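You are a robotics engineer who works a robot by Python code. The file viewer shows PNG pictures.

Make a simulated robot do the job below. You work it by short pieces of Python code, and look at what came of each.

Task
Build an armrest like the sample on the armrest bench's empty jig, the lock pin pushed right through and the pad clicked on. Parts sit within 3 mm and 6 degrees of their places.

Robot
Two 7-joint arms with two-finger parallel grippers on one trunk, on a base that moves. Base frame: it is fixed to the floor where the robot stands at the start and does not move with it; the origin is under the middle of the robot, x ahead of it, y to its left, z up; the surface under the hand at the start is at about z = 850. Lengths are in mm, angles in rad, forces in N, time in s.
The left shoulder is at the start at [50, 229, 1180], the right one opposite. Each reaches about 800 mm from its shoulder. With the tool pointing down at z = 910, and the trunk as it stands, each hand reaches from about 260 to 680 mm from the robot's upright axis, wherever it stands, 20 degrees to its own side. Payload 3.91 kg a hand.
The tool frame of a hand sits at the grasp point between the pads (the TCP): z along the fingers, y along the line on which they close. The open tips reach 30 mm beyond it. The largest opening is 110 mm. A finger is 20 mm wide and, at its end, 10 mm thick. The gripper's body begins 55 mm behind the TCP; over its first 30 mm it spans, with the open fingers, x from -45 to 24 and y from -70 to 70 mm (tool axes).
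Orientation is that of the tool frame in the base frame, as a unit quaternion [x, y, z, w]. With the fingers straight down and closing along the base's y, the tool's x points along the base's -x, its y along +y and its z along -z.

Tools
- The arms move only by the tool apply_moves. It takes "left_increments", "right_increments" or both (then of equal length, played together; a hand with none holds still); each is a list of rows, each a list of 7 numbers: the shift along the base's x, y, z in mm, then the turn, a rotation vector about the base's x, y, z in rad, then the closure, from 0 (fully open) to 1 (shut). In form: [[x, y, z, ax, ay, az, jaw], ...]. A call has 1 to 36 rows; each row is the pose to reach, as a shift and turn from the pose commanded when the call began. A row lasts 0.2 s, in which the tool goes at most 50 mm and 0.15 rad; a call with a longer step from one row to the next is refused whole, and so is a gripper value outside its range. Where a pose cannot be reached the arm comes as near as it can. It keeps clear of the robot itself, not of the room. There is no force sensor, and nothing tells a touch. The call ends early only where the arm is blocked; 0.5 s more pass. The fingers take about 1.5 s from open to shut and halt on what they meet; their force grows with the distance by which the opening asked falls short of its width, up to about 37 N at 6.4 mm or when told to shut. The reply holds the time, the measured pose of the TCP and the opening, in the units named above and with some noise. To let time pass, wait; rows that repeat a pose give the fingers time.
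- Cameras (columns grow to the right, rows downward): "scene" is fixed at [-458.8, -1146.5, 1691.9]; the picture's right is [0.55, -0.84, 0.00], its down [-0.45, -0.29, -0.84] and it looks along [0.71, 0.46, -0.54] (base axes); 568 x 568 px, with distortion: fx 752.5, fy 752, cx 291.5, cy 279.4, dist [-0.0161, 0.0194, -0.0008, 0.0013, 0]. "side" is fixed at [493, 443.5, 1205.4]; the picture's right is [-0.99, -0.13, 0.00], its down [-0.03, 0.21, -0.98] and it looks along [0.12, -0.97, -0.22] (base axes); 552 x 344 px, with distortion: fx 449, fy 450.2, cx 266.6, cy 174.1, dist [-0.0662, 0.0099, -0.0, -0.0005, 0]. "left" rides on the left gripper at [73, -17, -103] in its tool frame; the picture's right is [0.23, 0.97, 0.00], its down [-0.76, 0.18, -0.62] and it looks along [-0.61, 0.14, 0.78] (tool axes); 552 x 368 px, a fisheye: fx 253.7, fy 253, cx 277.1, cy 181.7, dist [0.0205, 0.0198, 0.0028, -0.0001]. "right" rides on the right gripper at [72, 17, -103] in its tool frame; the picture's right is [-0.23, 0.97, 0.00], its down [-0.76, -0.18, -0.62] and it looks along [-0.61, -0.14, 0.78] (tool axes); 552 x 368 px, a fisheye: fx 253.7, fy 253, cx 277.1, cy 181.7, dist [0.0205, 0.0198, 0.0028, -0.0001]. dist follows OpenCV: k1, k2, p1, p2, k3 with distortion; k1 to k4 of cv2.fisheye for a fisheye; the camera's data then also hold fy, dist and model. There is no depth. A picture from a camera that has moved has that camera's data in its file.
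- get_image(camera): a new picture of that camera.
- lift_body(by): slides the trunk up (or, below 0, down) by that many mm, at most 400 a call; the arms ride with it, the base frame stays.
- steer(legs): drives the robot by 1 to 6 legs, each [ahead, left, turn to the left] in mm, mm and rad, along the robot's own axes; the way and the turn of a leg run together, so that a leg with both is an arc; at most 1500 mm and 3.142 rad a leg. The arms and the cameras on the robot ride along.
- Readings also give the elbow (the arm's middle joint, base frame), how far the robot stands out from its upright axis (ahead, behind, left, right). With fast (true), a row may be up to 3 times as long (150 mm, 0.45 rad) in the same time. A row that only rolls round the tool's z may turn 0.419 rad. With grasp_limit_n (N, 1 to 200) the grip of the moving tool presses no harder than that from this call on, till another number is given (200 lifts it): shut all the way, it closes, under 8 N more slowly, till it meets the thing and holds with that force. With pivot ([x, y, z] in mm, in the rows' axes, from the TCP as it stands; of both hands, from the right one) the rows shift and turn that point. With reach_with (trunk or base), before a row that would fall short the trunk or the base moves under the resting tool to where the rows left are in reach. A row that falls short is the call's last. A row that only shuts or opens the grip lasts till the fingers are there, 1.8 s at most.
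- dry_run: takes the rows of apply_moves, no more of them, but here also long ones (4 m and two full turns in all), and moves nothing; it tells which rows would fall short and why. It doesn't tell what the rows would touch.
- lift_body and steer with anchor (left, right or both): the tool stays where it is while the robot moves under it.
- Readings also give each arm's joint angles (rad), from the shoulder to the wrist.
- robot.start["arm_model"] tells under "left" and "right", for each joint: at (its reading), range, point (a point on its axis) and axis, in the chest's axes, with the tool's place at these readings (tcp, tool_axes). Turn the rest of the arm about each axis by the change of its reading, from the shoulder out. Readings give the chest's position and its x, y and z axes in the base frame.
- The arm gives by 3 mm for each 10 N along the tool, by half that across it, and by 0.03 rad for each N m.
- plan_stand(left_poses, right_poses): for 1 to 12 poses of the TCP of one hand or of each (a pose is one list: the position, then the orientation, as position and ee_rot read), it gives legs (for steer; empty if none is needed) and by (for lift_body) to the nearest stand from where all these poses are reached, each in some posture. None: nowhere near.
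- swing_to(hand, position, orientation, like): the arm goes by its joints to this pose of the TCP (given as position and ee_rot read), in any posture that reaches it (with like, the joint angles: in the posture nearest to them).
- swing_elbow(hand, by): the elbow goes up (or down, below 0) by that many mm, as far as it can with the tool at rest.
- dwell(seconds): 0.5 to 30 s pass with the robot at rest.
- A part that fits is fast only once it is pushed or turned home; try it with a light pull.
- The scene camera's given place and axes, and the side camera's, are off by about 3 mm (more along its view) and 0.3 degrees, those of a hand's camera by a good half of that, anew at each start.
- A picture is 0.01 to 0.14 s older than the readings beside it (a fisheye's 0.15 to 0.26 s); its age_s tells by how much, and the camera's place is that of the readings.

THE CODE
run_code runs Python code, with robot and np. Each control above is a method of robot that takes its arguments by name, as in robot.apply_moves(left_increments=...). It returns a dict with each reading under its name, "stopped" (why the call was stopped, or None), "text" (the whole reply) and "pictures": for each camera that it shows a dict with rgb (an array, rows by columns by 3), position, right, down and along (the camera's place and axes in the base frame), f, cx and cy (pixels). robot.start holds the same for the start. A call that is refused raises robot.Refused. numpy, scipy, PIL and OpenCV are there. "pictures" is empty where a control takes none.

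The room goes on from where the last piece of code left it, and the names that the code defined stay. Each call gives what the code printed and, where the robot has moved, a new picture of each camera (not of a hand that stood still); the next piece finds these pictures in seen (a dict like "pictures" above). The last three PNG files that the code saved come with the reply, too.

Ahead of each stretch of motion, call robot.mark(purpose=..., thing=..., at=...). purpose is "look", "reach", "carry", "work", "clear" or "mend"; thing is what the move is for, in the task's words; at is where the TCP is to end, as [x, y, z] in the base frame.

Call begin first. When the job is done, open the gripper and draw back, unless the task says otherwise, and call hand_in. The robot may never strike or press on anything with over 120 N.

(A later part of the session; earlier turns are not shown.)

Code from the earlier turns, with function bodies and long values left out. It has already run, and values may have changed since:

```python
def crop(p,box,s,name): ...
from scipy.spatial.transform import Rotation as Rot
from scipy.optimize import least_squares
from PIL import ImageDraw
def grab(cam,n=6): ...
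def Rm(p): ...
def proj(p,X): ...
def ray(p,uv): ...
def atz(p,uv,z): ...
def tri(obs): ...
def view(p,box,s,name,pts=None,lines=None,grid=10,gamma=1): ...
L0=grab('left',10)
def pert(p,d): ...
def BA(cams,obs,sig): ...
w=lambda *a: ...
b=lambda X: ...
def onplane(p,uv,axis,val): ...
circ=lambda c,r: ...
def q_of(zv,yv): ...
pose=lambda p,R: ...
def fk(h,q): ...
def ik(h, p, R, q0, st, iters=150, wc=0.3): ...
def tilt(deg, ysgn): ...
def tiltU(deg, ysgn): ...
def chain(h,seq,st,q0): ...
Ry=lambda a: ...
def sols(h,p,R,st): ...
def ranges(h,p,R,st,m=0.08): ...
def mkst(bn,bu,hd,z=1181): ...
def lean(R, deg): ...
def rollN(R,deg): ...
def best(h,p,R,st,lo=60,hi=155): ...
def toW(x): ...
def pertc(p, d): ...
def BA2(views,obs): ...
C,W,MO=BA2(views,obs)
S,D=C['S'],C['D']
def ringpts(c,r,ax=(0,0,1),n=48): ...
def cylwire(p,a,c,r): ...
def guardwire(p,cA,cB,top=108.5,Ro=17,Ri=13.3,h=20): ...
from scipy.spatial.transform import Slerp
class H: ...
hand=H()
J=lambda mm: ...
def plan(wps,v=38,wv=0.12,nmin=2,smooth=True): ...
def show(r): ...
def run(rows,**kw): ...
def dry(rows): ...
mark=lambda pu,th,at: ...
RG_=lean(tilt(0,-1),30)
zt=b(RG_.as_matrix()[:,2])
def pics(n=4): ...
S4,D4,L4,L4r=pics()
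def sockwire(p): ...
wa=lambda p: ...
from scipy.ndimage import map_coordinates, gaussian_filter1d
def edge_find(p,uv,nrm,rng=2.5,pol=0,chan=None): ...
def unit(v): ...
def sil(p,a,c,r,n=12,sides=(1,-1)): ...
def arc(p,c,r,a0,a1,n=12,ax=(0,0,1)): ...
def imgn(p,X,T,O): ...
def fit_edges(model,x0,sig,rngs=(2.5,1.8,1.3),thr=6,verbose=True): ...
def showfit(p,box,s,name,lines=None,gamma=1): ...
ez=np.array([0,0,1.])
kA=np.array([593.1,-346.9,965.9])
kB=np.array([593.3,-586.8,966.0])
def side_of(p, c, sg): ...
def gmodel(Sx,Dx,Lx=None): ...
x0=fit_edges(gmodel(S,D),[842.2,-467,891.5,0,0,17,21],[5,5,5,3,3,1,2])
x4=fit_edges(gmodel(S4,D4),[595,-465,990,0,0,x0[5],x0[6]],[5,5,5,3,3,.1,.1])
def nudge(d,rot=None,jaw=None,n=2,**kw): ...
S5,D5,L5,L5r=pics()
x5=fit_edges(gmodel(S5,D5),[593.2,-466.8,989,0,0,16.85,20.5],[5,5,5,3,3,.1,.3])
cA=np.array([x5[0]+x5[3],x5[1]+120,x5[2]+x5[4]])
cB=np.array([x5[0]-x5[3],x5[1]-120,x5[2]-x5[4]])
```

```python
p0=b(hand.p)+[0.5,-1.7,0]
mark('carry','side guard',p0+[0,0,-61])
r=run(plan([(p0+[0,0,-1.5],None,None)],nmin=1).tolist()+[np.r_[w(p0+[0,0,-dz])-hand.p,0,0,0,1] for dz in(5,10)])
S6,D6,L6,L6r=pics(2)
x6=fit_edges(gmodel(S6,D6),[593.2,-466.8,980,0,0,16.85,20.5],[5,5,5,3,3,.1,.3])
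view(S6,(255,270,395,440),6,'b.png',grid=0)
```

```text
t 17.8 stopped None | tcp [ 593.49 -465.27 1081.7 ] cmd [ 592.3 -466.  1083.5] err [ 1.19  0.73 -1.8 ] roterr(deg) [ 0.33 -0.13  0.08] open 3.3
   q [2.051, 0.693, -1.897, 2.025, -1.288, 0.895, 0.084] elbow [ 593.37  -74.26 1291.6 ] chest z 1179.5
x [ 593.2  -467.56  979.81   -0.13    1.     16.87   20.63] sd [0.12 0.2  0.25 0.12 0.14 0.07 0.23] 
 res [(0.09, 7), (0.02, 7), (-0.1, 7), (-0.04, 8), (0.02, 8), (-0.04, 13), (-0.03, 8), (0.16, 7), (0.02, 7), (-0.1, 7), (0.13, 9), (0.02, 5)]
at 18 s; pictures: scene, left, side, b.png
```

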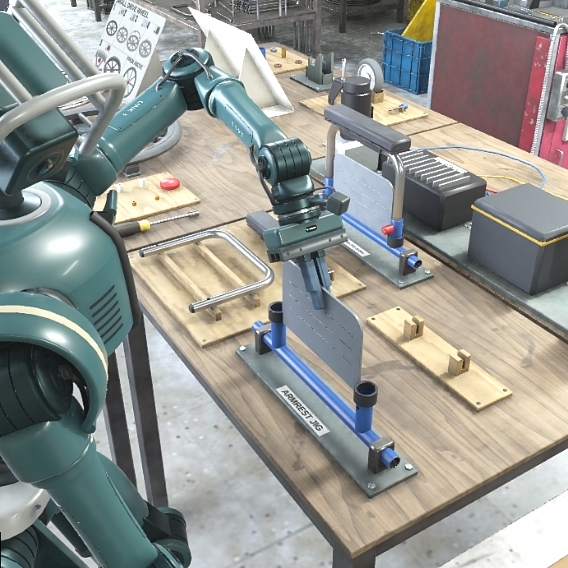

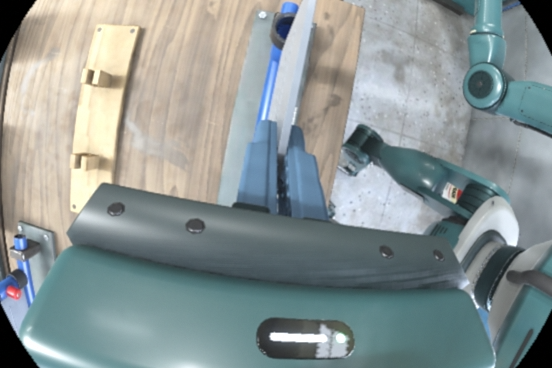

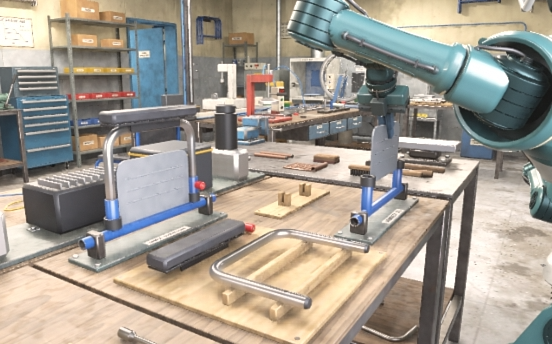

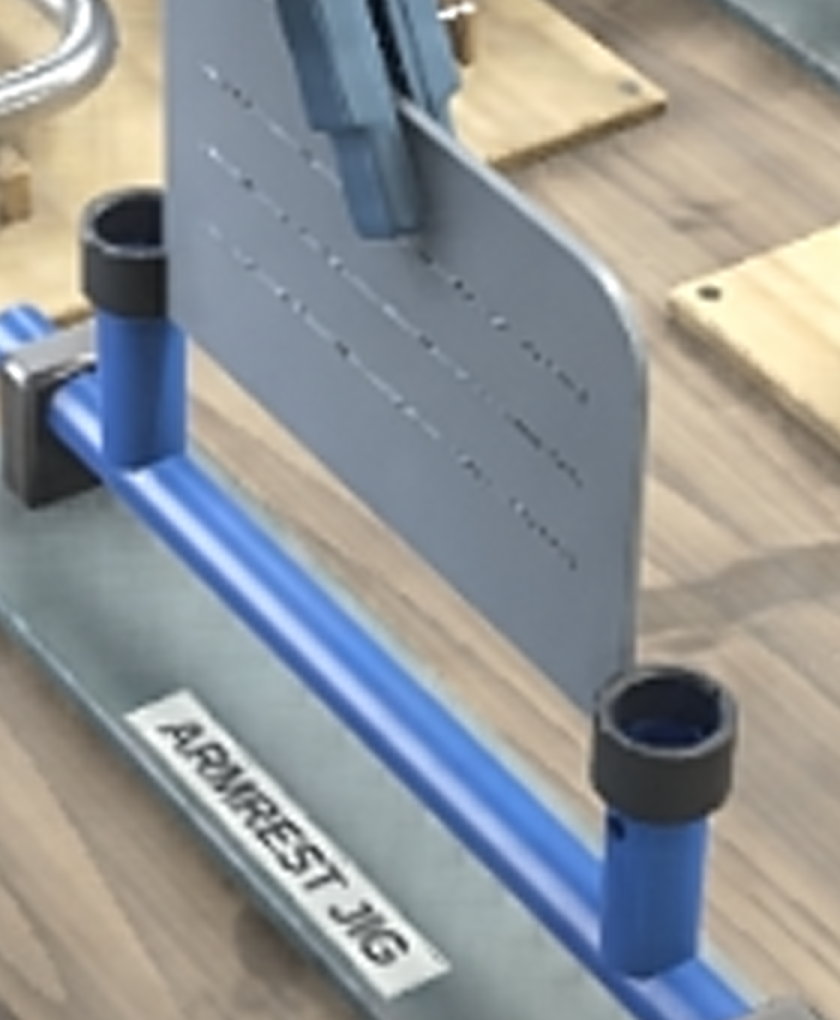

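```python
p1=b(hand.p)+[0,0.4,-54]
mark('carry','side guard',p1)
r=run(plan([(p1,None,None)],v=16))
S7,D7,L7,L7r=pics(2)
x7=fit_edges(gmodel(S7,D7),[593.2,-466.8,928,0,0,16.85,20.6],[5,5,5,3,3,.1,.1])
view(S7,(250,290,400,460),6,'b.png',grid=0)
view(D7,(345,140,420,230),11,'c.png',grid=0)
```

```text
t 19.3 stopped None | tcp [ 592.11 -465.14 1030.8 ] cmd [ 592.3 -465.6 1029.5] err [-0.19  0.46  1.3 ] roterr(deg) [ 0.27 -0.22  0.1 ] open 3.3
   q [1.974, 0.679, -1.986, 2.056, -1.438, 0.782, 0.145] elbow [ 598.25  -81.48 1275.4 ] chest z 1181.3
x [ 592.96 -467.28  927.35   -0.25    0.22   16.74   20.6 ] sd [0.14 0.21 0.23 0.14 0.18 0.09 0.1 ] 
 res [(0.02, 5), (0.05, 7), (0.03, 7), (-0.37, 4), (-0.29, 3), (-0.05, 11), (-0.08, 6), (-0.02, 7), (-0.11, 7), (-0.08, 4), (0.06, 10), (0.17, 5)]
at 19 s; pictures: scene, left, side, b.png, c.png
```

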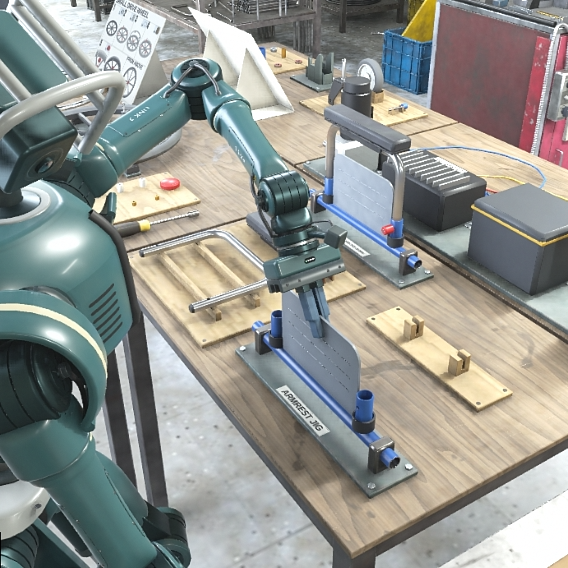

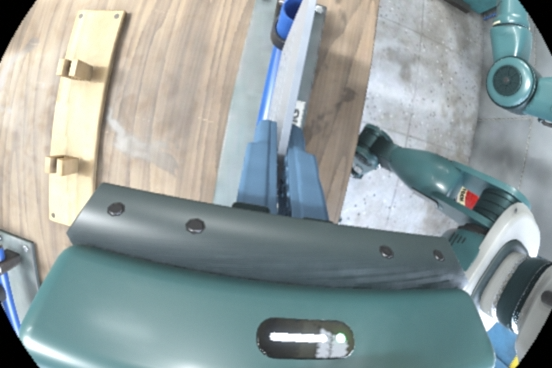

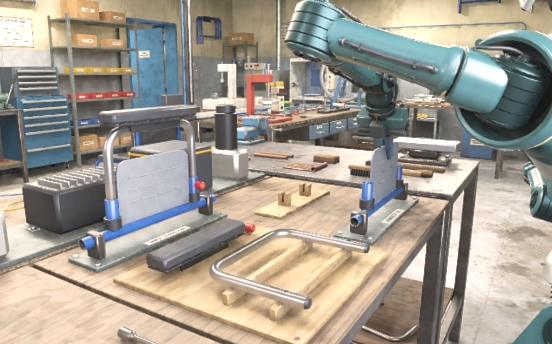

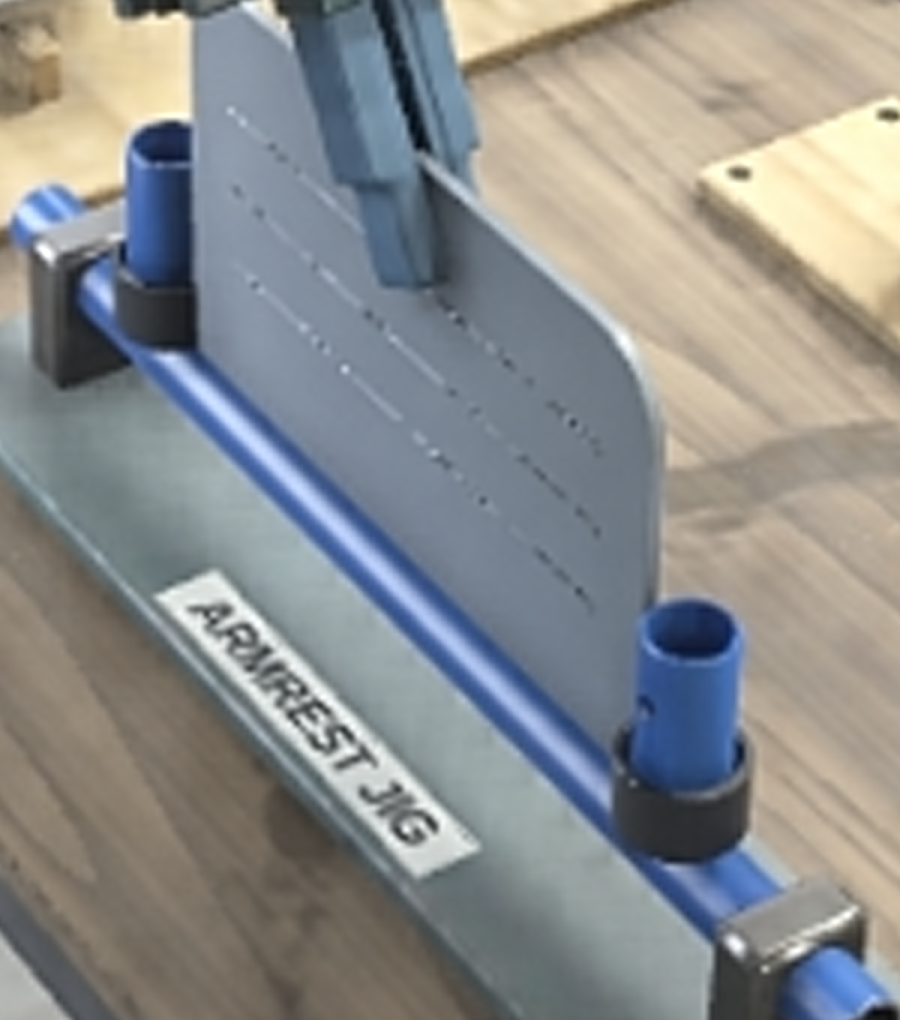

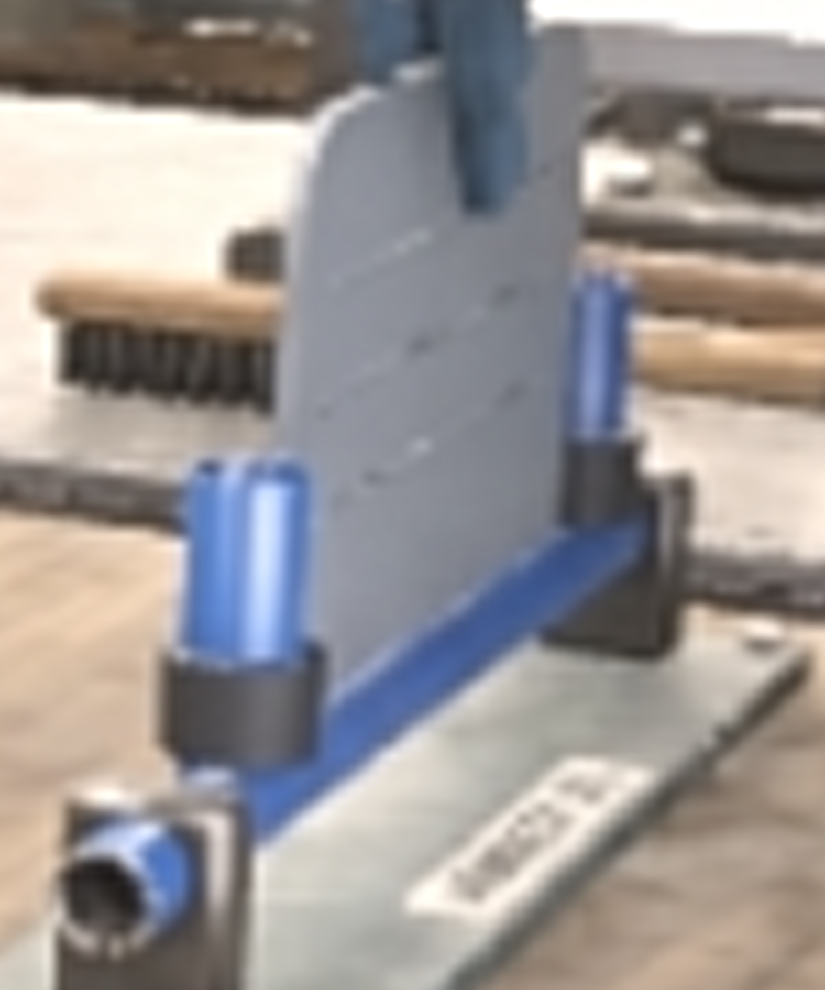

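```python
sA,sB=b(W['sA']),b(W['sB'])
xs=fit_edges(gmodel(S,D),[970.3,-69,926.5,-0.9,0,16.85,20.6],[5,5,5,3,3,.1,.1]); print('sample socket top',sA,sB)
def uwire(p,M,t,L=190,rb=35,r=9.5):
    # U frame: origin bar centre, y along bar, legs along -z
    T=lambda v: M@np.array(v,float)+t; out=[]
    for s in(1,-1): out+=cylwire(p,T((0,120*s,-rb)),T((0,120*s,-L)),r)
    out+=cylwire(p,T((0,120-rb,0)),T((0,rb-120,0)),r)
    return out
def umat(x):  # rotation about n,u,z in mm-at-lever units
    return Rot.from_rotvec([x[0]/120,x[1]/190,x[2]/120]).as_matrix()
Mflat=Rot.from_rotvec([0,np.pi/2,0]).as_matrix(); print(Mflat@[0,0,-1])
def umodel_flat(x):
    M=umat(x[3:6])@Mflat; t=x[:3]; T=lambda v: M@np.array(v,float)+t; out=[]
    for p in(S,D,C['L1']):
        for sd in(1,-1):
            out.append((p,sil(p,T((0,-120,-40)),T((0,-120,-180)),x[6],25,(sd,)),0,None))
            out.append((p,sil(p,T((0,-80,0)),T((0,80,0)),x[6],25,(sd,)),0,None))
            if p is not C['L1']: out.append((p,sil(p,T((0,120,-40)),T((0,120,-180)),x[6],25,(sd,)),0,None))
    return out
xu=fit_edges(umodel_flat,[707.5,-32.4,889.7,0,0,0,9.5],[5,5,3,1,1,3,1],rngs=(1.5,1.2,1))
Mu=umat(xu[3:6])@Mflat
showfit(S,(125,215,285,325),7,'a.png',lines=uwire(S,Mu,xu[:3]))
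showfit(D,(200,220,380,320),6,'b.png',lines=uwire(D,Mu,xu[:3]))
showfit(C['L1'],(460,10,552,135),8,'c.png',lines=uwire(C['L1'],Mu,xu[:3]))
```

```text
x [972.03 -68.19 927.32  -0.2   -0.18  16.77  20.6 ] sd [0.18 0.18 0.22 0.18 0.2  0.1  0.1 ] 
 res [(0.1, 7), (-0.05, 6), (-0.1, 7), (-0.34, 4), (0.08, 4), (-0.06, 14), (-0.07, 8), (0.1, 7), (-0.21, 7), (-0.17, 7), (0.08, 8), (0.25, 3)]
sample socket top [969.47  52.96 964.74] [ 971.24 -191.12  964.8 ]
[-1.  0. -0.]
x [706.79 -32.85 888.7    0.28   0.29  -0.13   8.05] sd [0.16 0.22 0.17 0.07 0.27 0.19 0.04] 
 res [(0.39, 15), (0.04, 25), (1.02, 18), (-0.02, 16), (-0.17, 24), (0.28, 23), (-0.07, 23), (-0.64, 19), (-0.08, 20), (0.02, 15), (-0.04, 25), (-0.03, 25), (-0.04, 21), (0.02, 25), (-0.03, 11), (-0.03, 12)]
at 19 s; pictures: a.png, b.png, c.png
```

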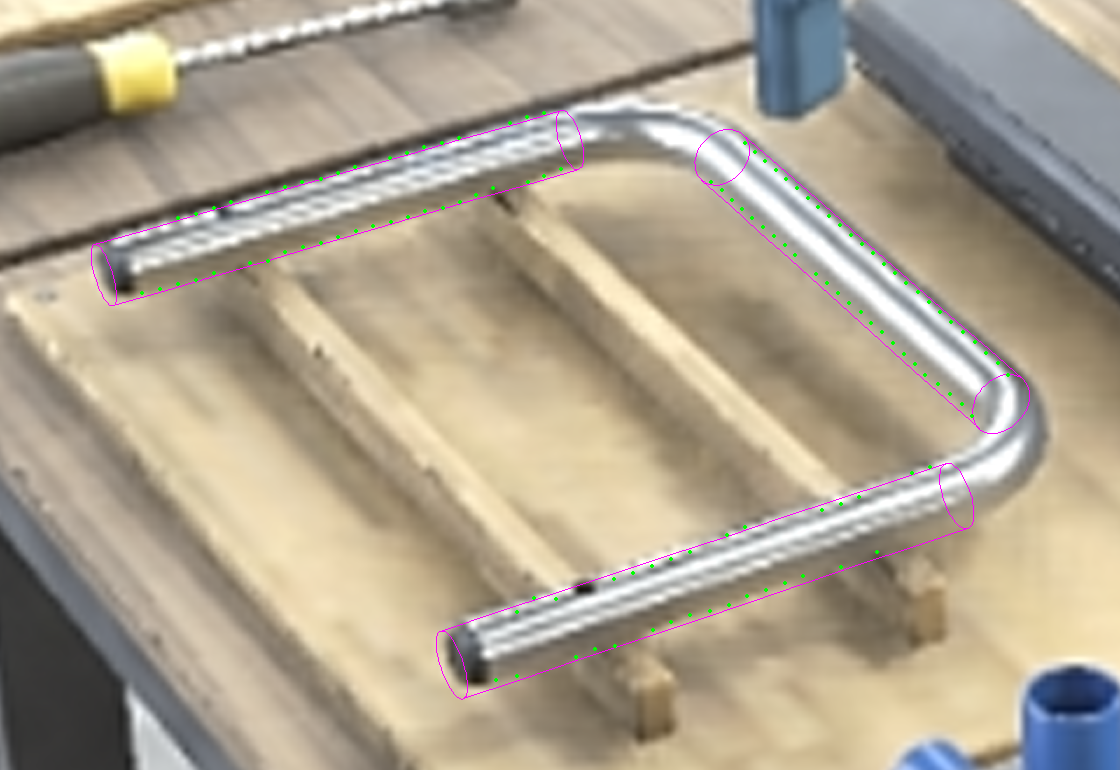

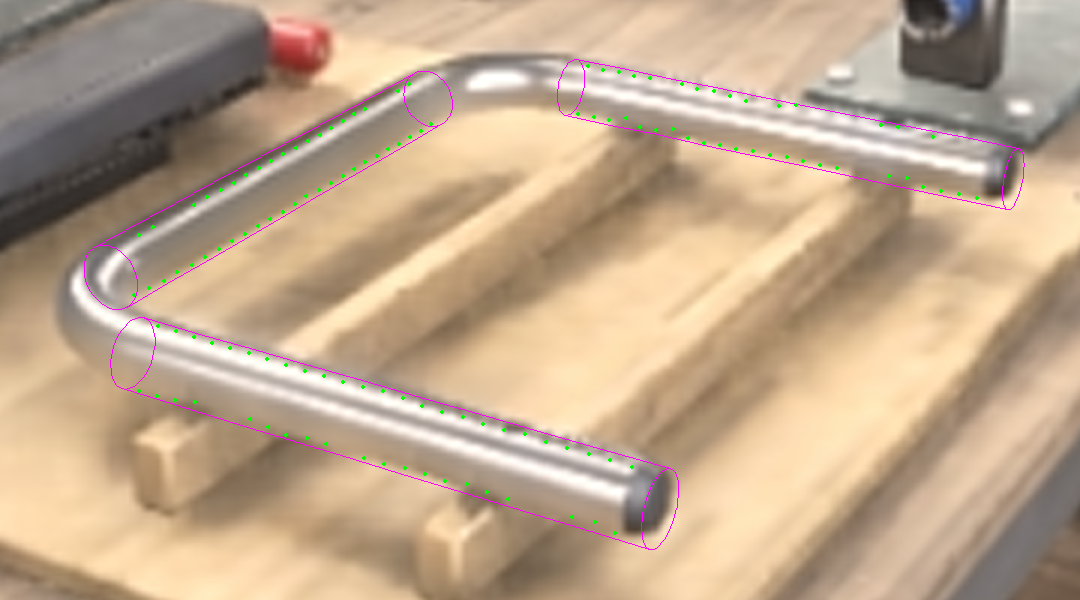

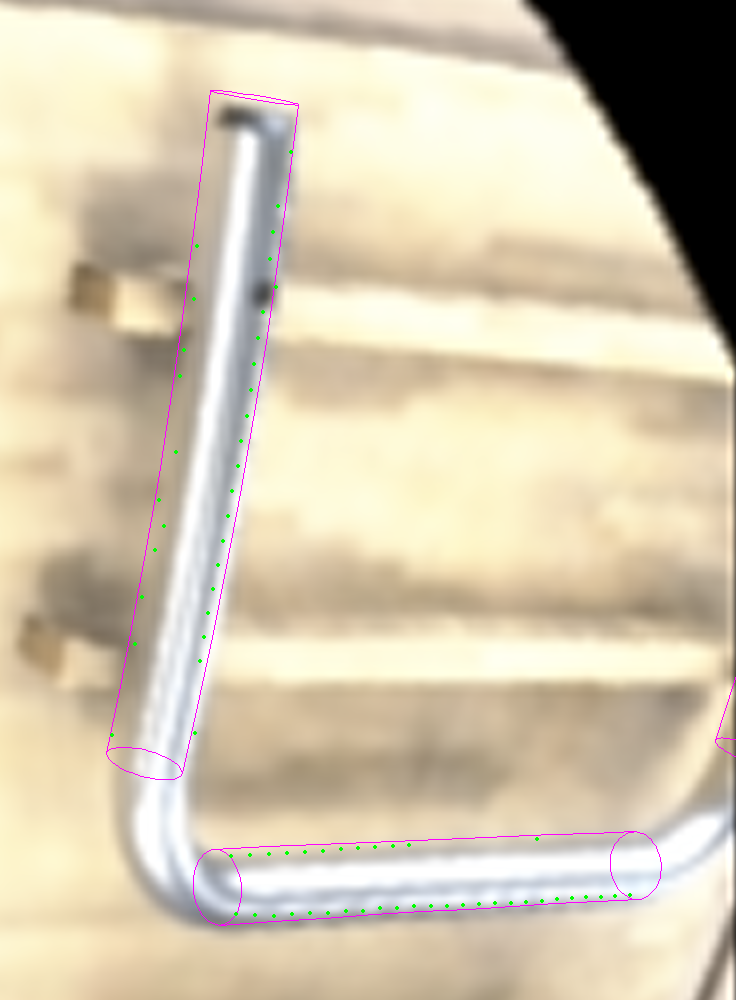

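```python
camM=np.array([[0.2286,0.9735,0.0005],[-0.7619,0.1793,-0.6223],[-0.6059,0.1419,0.7827]]); camP=np.array([72.6,-17.4,-102.7])
def simcam(pb,R):
    q=dict(L0); Rt=R.as_matrix(); q['position']=w(pb)+Rt@camP; M=camM@Rt.T
    q['right'],q['down'],q['along']=M; return pertc(q,MO['left'])
bodyv=lambda u: np.interp(u,[0,66,100,200,300,450,470,552],[260,240,183,200,215,237,280,300])
st=(17.5,-393.6,-0.8226,1180.)
for t in(0,-15,-25):
  for l in(0,15,30):
    R1_=lean(tilt(t,-1),l); R2_=lean(tilt(90+t,-1),l)
    z1=b(R1_.as_matrix()[:,2]); z2=b(R2_.as_matrix()[:,2])
    pk=np.array([706.8,-32.8,888.8])-12*z1; ph=np.array([593.2,-466.8,966+188+5])-12*z2
    c=simcam(ph,R2_); uv=proj(c,w(np.array([kA,kB])))
    print(t,l,'A',np.round(uv[0]),'B',np.round(uv[1]),'bodyv',np.round(bodyv(uv[:,0])),'| pick',ranges('left',pk,R1_,st,0.08)[0][0],'hover',ranges('left',ph,R2_,st,0.08)[0][0],'home',ranges('left',ph-[0,0,65],R2_,st,0.08)[0][0])
```

```text
0 0 A [425. 282.] B [588.  78.] bodyv [233. 300.] | pick [(-156, -52), (52, 100)] hover [(4, 32), (152, 164)] home [(-8, 32), (152, 152)]
0 15 A [437. 305.] B [553.  69.] bodyv [235. 300.] | pick [(-160, -72), (44, 100)] hover [(-4, 44), (140, 172)] home [(-16, 52), (148, 160)]
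0 30 A [454. 326.] B [521.  70.] bodyv [246. 293.] | pick [(-164, -124), (-104, -88), (40, 100)] hover [] home []
-15 0 A [407. 246.] B [534.  54.] bodyv [231. 296.] | pick [(-152, -60), (68, 112)] hover [(136, 176)] home [(4, 16), (136, 164)]
-15 15 A [412. 273.] B [502.  62.] bodyv [231. 288.] | pick [(-156, -76), (60, 112)] hover [(8, 20), (120, 176)] home [(-8, 32), (124, 172)]
-15 30 A [421. 299.] B [476.  76.] bodyv [233. 281.] | pick [(-156, -96), (56, 112)] hover [] home []
-25 0 A [392. 226.] B [501.  40.] bodyv [228. 288.] | pick [(-148, -68), (80, 120)] hover [(124, 176)] home [(124, 172)]
-25 15 A [393. 256.] B [471.  56.] bodyv [229. 280.] | pick [(-152, -84), (72, 120)] hover [(108, 168)] home [(-180, -180), (0, 16), (108, 176)]
-25 30 A [398. 285.] B [448.  77.] bodyv [229. 237.] | pick [(-148, -104), (68, 124)] hover [] home []
at 19 s; pictures: none, as the robot has not moved
```

```python
RU1=lean(tilt(-20,-1),15); RU2=lean(tilt(70,-1),15); z1=b(RU1.as_matrix()[:,2]); z2=b(RU2.as_matrix()[:,2])
upk=np.array([706.8,-32.8,888.8])-16*z1; upre=upk-50*z1
p0=b(hand.p); up=p0-zt*55
mark('clear','side guard',up)
r1=[[0,0,0,0,0,0,J(22)]]
hj=hand.j; hand.j=J(22)
rows=plan([(up,None,J(32)),((660,-230,1075),None,None),(upre,RU1,None)][:1]+[((670,-200,1060),Slerp([0,1],Rot.concatenate([RG_,RU1]))(0.6),None),(upre,RU1,None)],v=42)
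hand.j=hj
rows=np.r_[r1,rows]; print(b(rows[:,:3]+hand.p)); dry(rows)
```

```text
[[ 592.3  -465.6  1029.5 ]
 [ 592.3  -455.66 1054.89]
 [ 592.47 -432.94 1077.11]
 [ 597.8  -401.9  1076.37]
 [ 609.06 -364.23 1074.65]
 [ 624.1  -322.52 1072.05]
 [ 640.77 -279.35 1068.65]
 [ 656.9  -237.27 1064.55]
 [ 670.36 -198.88 1059.84]
 [ 681.75 -163.41 1050.79]
 [ 692.83 -128.77 1035.01]
 [ 703.6   -94.95 1013.92]
 [ 714.05  -61.99  988.94]
 [ 724.16  -29.88  961.49]
 [ 728.6   -15.72  948.71]]
15 rows: every row is in reach
at 19 s; pictures: scene, side
```

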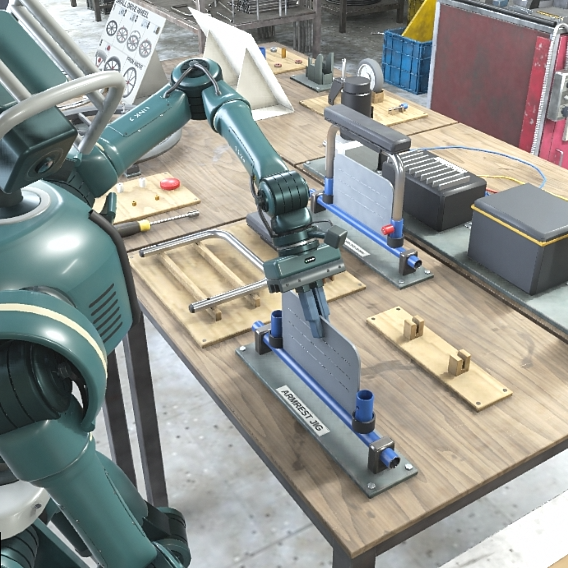

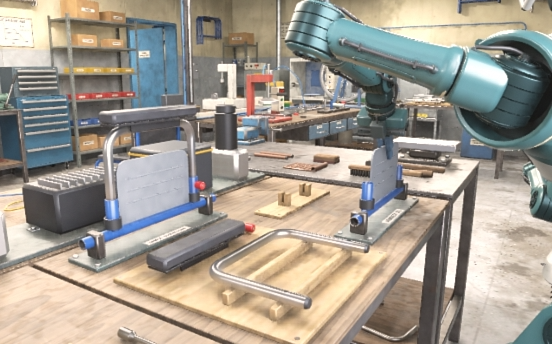

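```python
up=up+[0,0,3]
mark('clear','side guard',up)
hj=hand.j; hand.j=J(22); rows=np.r_[r1,plan([(up,None,J(32))],v=30)]; hand.j=hj
r=run(rows)
mark('reach','U-tube (armrest hoop)',upre)
r=run(plan([((670,-200,1062),Slerp([0,1],Rot.concatenate([RG_,RU1]))(0.6),None),(upre,RU1,None)],v=42))
S8,D8,L8,L8r=pics(3)
view(L8,(0,0,552,240),2.2,'a.png',lines=uwire(L8,Mu,xu[:3],L=188,r=9),grid=50)
```

```text
t 20.6 stopped None | tcp [ 592.12 -440.12 1082.5 ] cmd [ 592.3  -438.1  1080.13] err [-0.18 -2.02  2.37] roterr(deg) [-0.   -0.18  0.15] open 31.4
   q [2.056, 0.787, -1.904, 2.093, -1.299, 0.901, 0.059] elbow [ 587.95  -47.02 1283.  ] chest z 1181.7
t 23.7 stopped None | tcp [727.73 -16.25 949.7 ] cmd [728.6  -15.72 948.71] err [-0.87 -0.53  0.99] roterr(deg) [-0.08 -0.16  0.14] open 31.4
   q [1.845, 1.365, -2.115, 1.271, -1.087, 1.59, -1.3] elbow [ 502.81   88.35 1192.4 ] chest z 1180.1
at 24 s; pictures: scene, left, side, a.png
```

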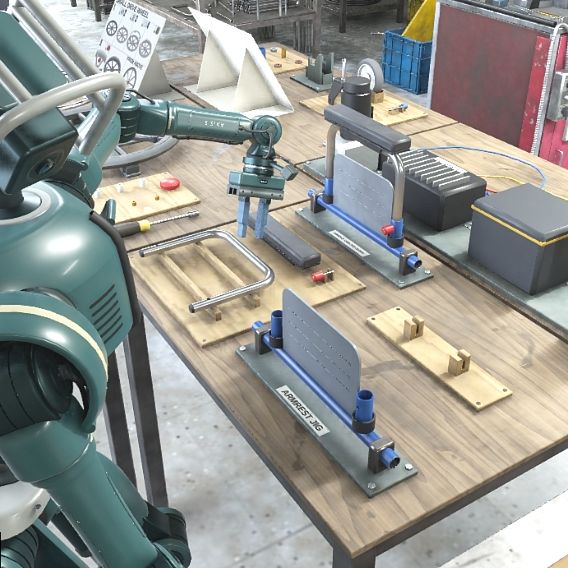

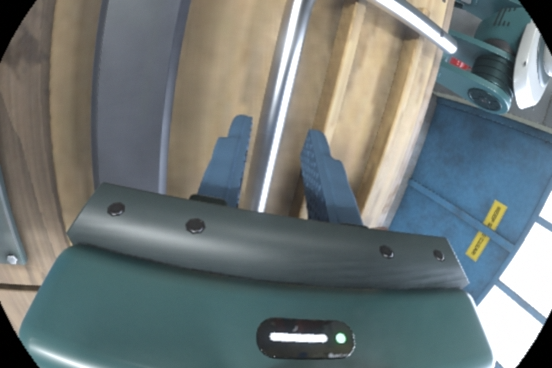

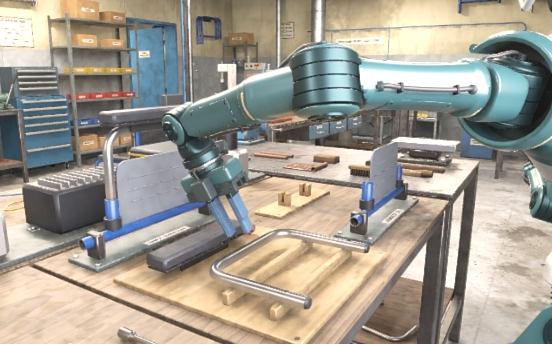

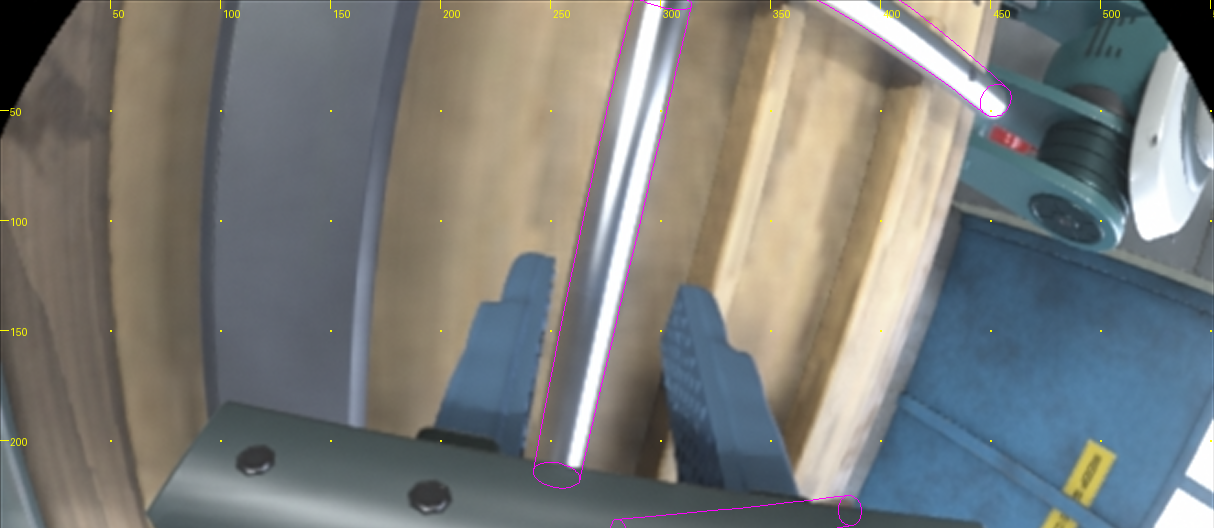

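```python
def upose(bar,phi):
    R=lean(tilt(phi-20,-1),15); return (np.array(bar,float)-16*b(R.as_matrix()[:,2]),R,None)
upath=[upose((706.8,-34,940),2),upose((690,-150,1060),22),upose((632,-300,1150),48),upose((599,-440,1170),66),upose((593.2,-466.8,1167),78),upose((593.2,-466.8,1164),90)]
rows=plan([(upk,None,None)]+upath,v=42); dry(rows)
rows=plan([(upk,None,None)]+upath+[upose((593.2,-466.8,1090),90)],v=42); dry(rows)
```

```text
19 rows: every row is in reach
21 rows: every row is in reach
at 24 s; pictures: scene, side
```

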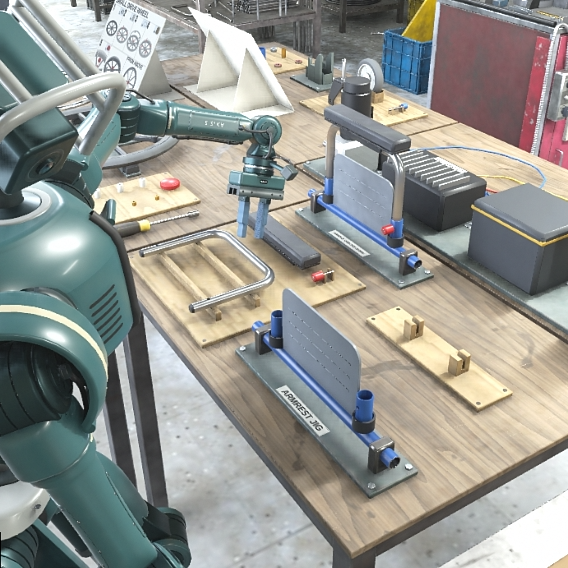

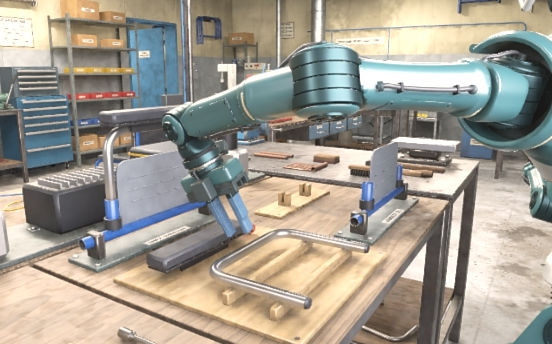

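```python
mark('reach','U-tube (armrest hoop)',upk)
rows=plan([(upk+[0.3,0,-0.5],None,None)],v=22); rows=np.r_[rows,[np.r_[rows[-1,:6],1.0]]]
r=run(rows)
S9,D9,L9,L9r=pics(3)
view(L9,(180,0,552,240),3,'a.png',lines=uwire(L9,Mu,xu[:3],L=188,r=9),grid=50)
view(D9,(180,190,380,320),5.5,'b.png',lines=uwire(D9,Mu,xu[:3],L=188,r=9),grid=0)
```

```text
t 25.6 stopped None | tcp [712.47 -27.82 900.9 ] cmd [712.39 -28.66 902.82] err [ 0.09  0.84 -1.92] roterr(deg) [ 0.17  0.06 -0.03] open 18.1
   q [1.735, 1.363, -2.135, 1.323, -1.075, 1.454, -1.299] elbow [ 503.4    87.08 1182.  ] chest z 1180.1
at 26 s; pictures: scene, left, side, a.png, b.png
```

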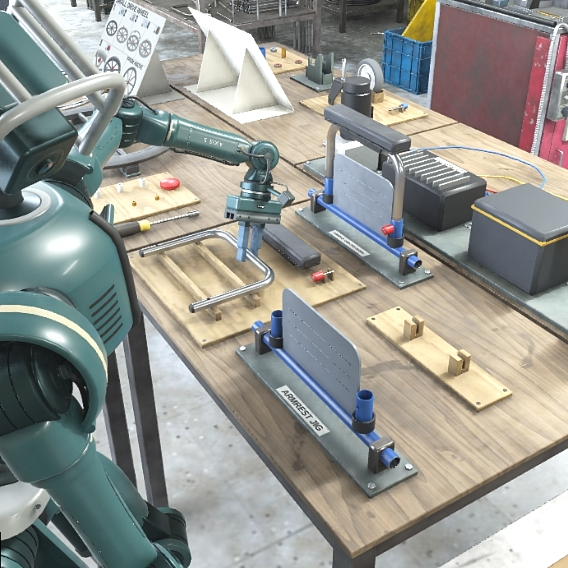

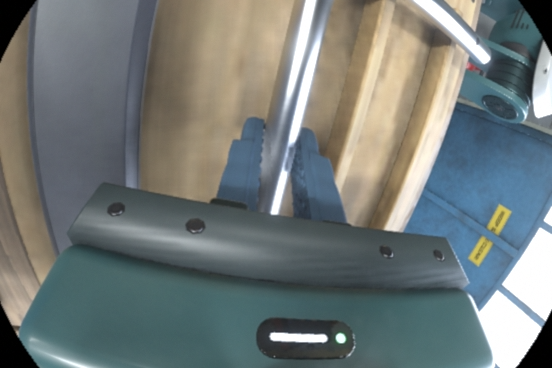

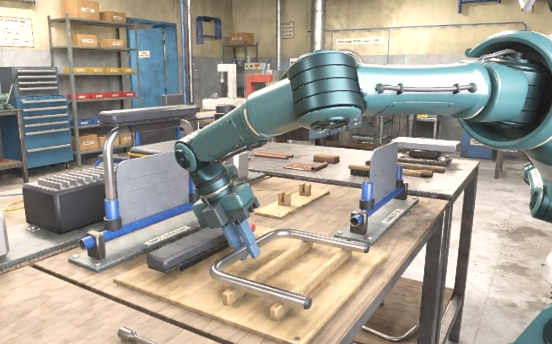

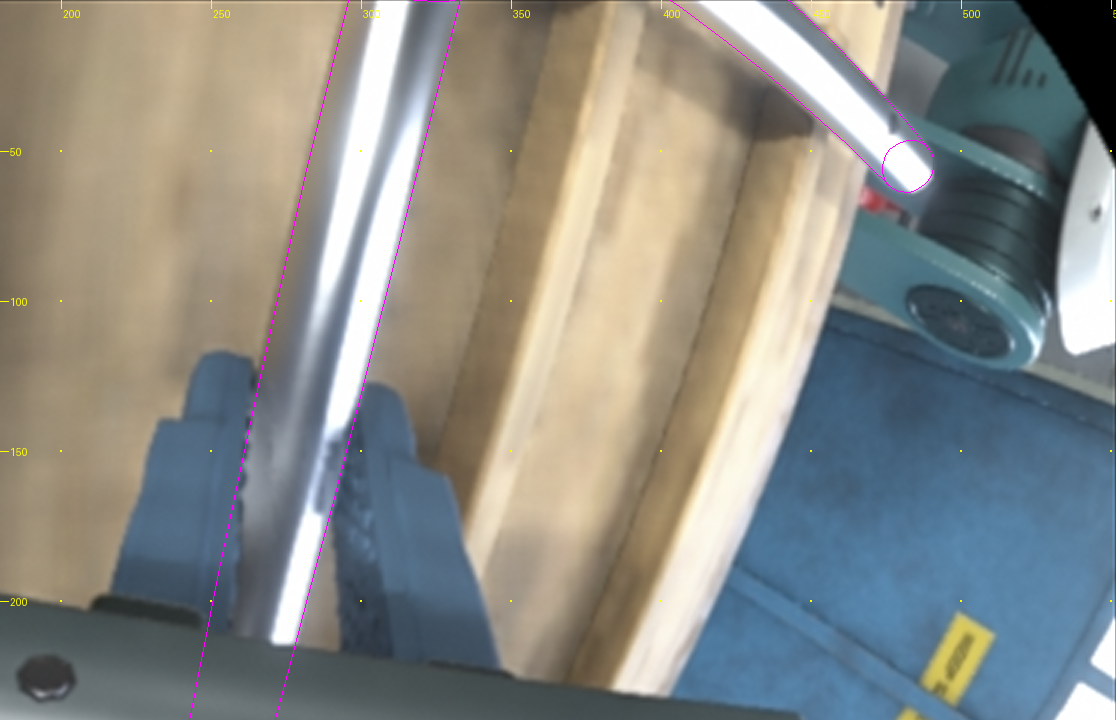

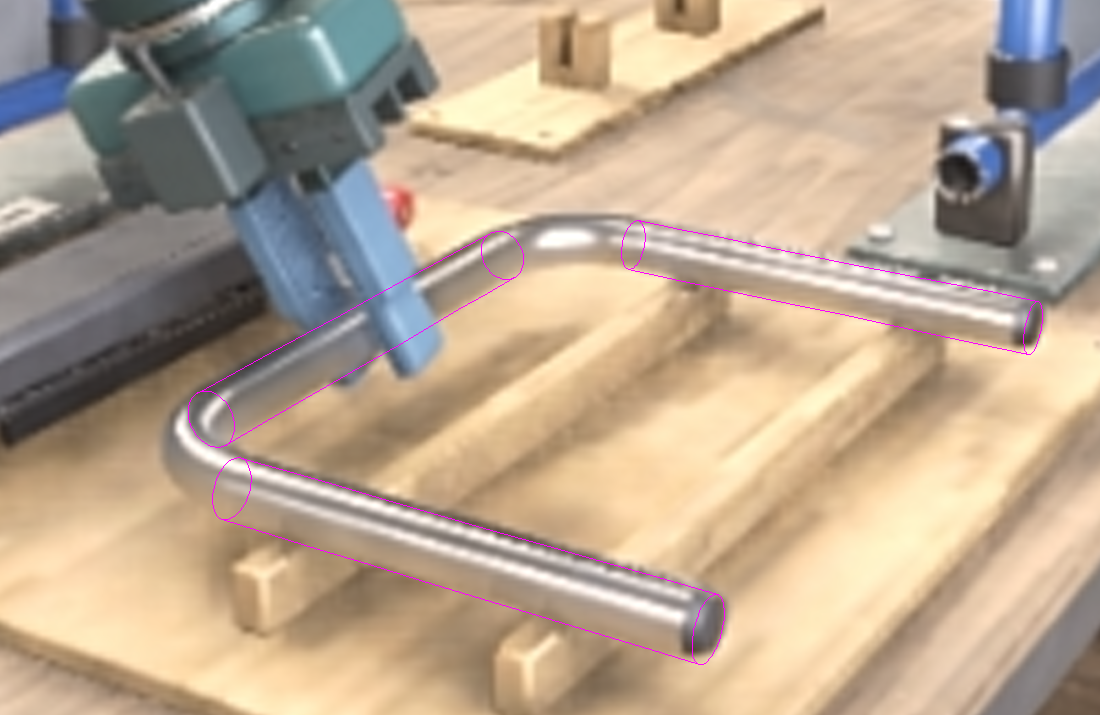

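```python
mark('carry','U-tube (armrest hoop)',upath[-1][0])
rows=plan([upose((706.8,-33.5,935),1),upose((690,-140,1070),22)],v=42)
r=run(rows)
S10,D10,L10,L10r=pics(3)
def uM(phi): return Rot.from_rotvec([0,np.radians(90-phi),0]).as_matrix()
view(L10,(180,0,552,240),3,'a.png',lines=uwire(L10,uM(22),np.array([690,-140,1070.]),L=188,r=9.5),grid=50)
view(S10,(130,100,350,290),5,'b.png',lines=uwire(S10,uM(22),np.array([690,-140,1070.]),L=188,r=9.5),grid=0)
```

```text
t 27.5 stopped None | tcp [ 687.47 -137.96 1083.4 ] cmd [ 689.46 -135.86 1085.45] err [-1.99 -2.1  -2.05] roterr(deg) [ 0.22 -0.41  0.16] open 18.0
   q [2.04, 1.499, -1.778, 1.927, -1.304, 1.583, -0.728] elbow [ 468.47  112.14 1194.3 ] chest z 1180.0
at 27 s; pictures: scene, left, side, a.png, b.png
```

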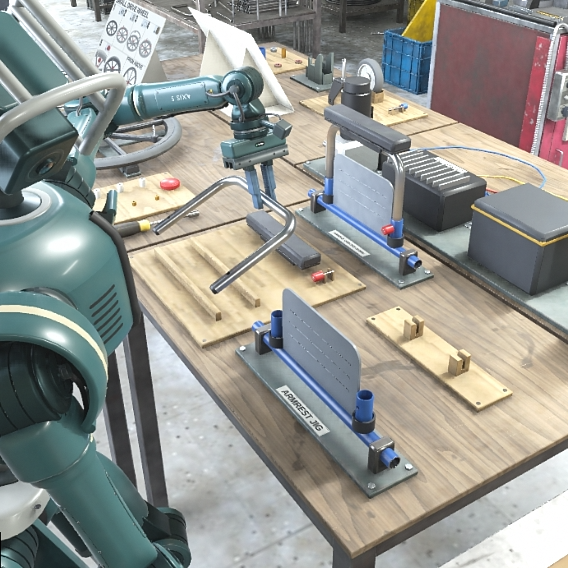

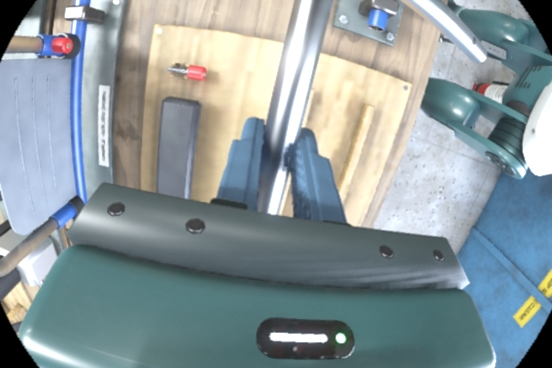

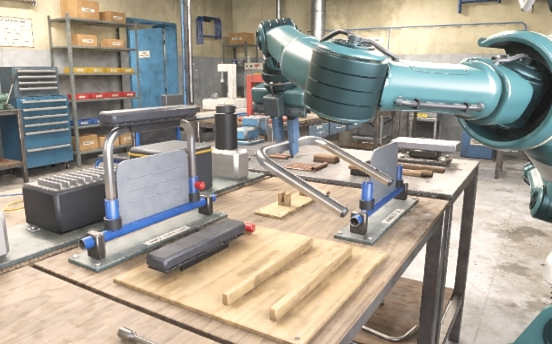

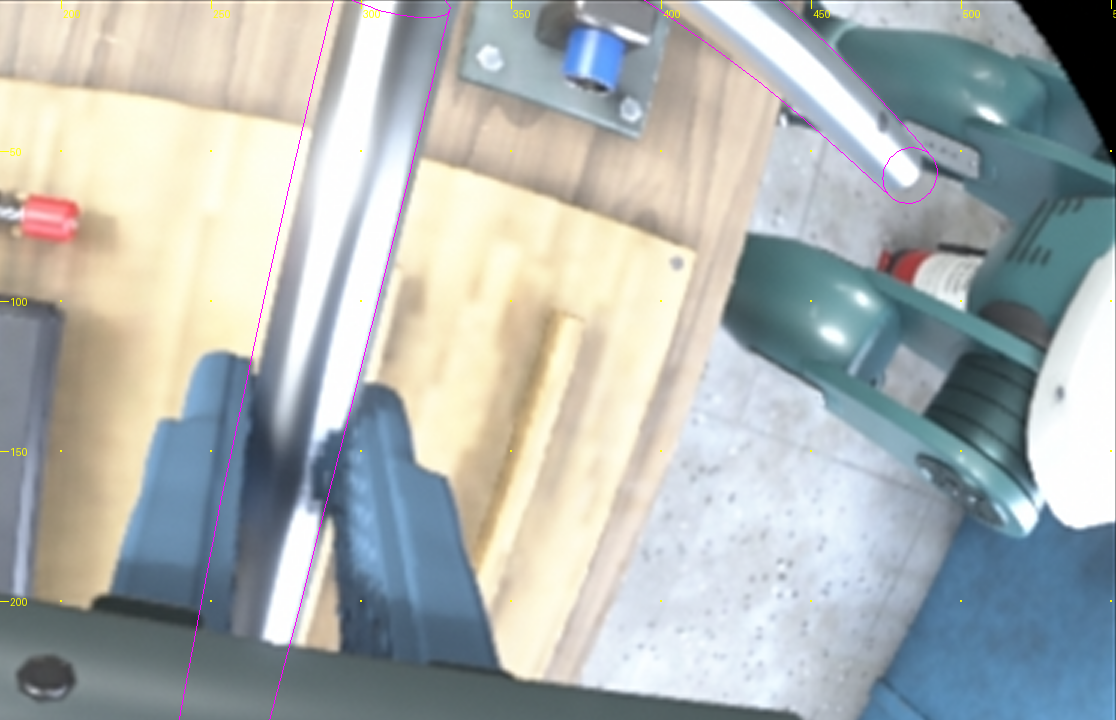

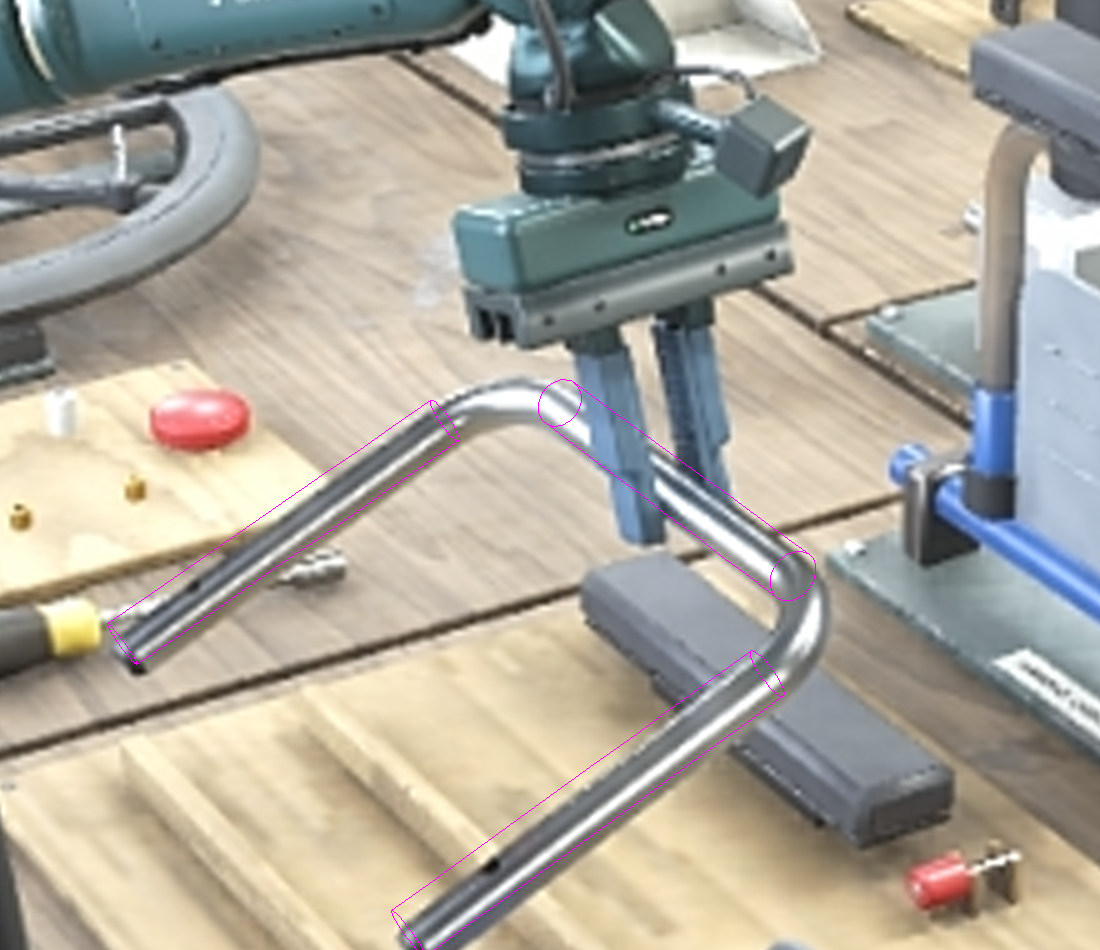

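```python
rows=plan([upose((634,-300,1152),48),upose((599,-445,1172),66),upose((593.2,-466.8,1169),78),upose((593.2,-466.8,1166),89.5)],v=42,wv=0.11)
d=robot.dry_run(left_increments=rows.tolist()); print(d['text'])
if 'every row' in d['text']:
    r=run(rows)
    S11,D11,L11,L11r=pics(4)
    bar=np.array([593.2,-466.8,1166.]); ww=lambda p: uwire(p,uM(90),bar,L=188,r=9.5)+sockwire(p)
    view(L11,(420,0,552,120),8,'a.png',lines=ww(L11),grid=0)
    view(S11,(240,150,410,420),4.2,'b.png',lines=ww(S11),grid=0)
    view(D11,(335,60,435,210),7.5,'c.png',lines=ww(D11),grid=0)
```

```text
every row is in reach
t 30.8 stopped None | tcp [ 579.97 -464.13 1170.8 ] cmd [ 578.72 -462.66 1171.41] err [ 1.24 -1.48 -0.61] roterr(deg) [-0.41  0.04 -0.16] open 18.0
   q [2.316, 0.25, -1.908, 2.337, -2.159, 1.674, 0.733] elbow [ 548.93 -190.74 1382.4 ] chest z 1180.3
at 31 s; pictures: scene, left, side, a.png, b.png, c.png
```

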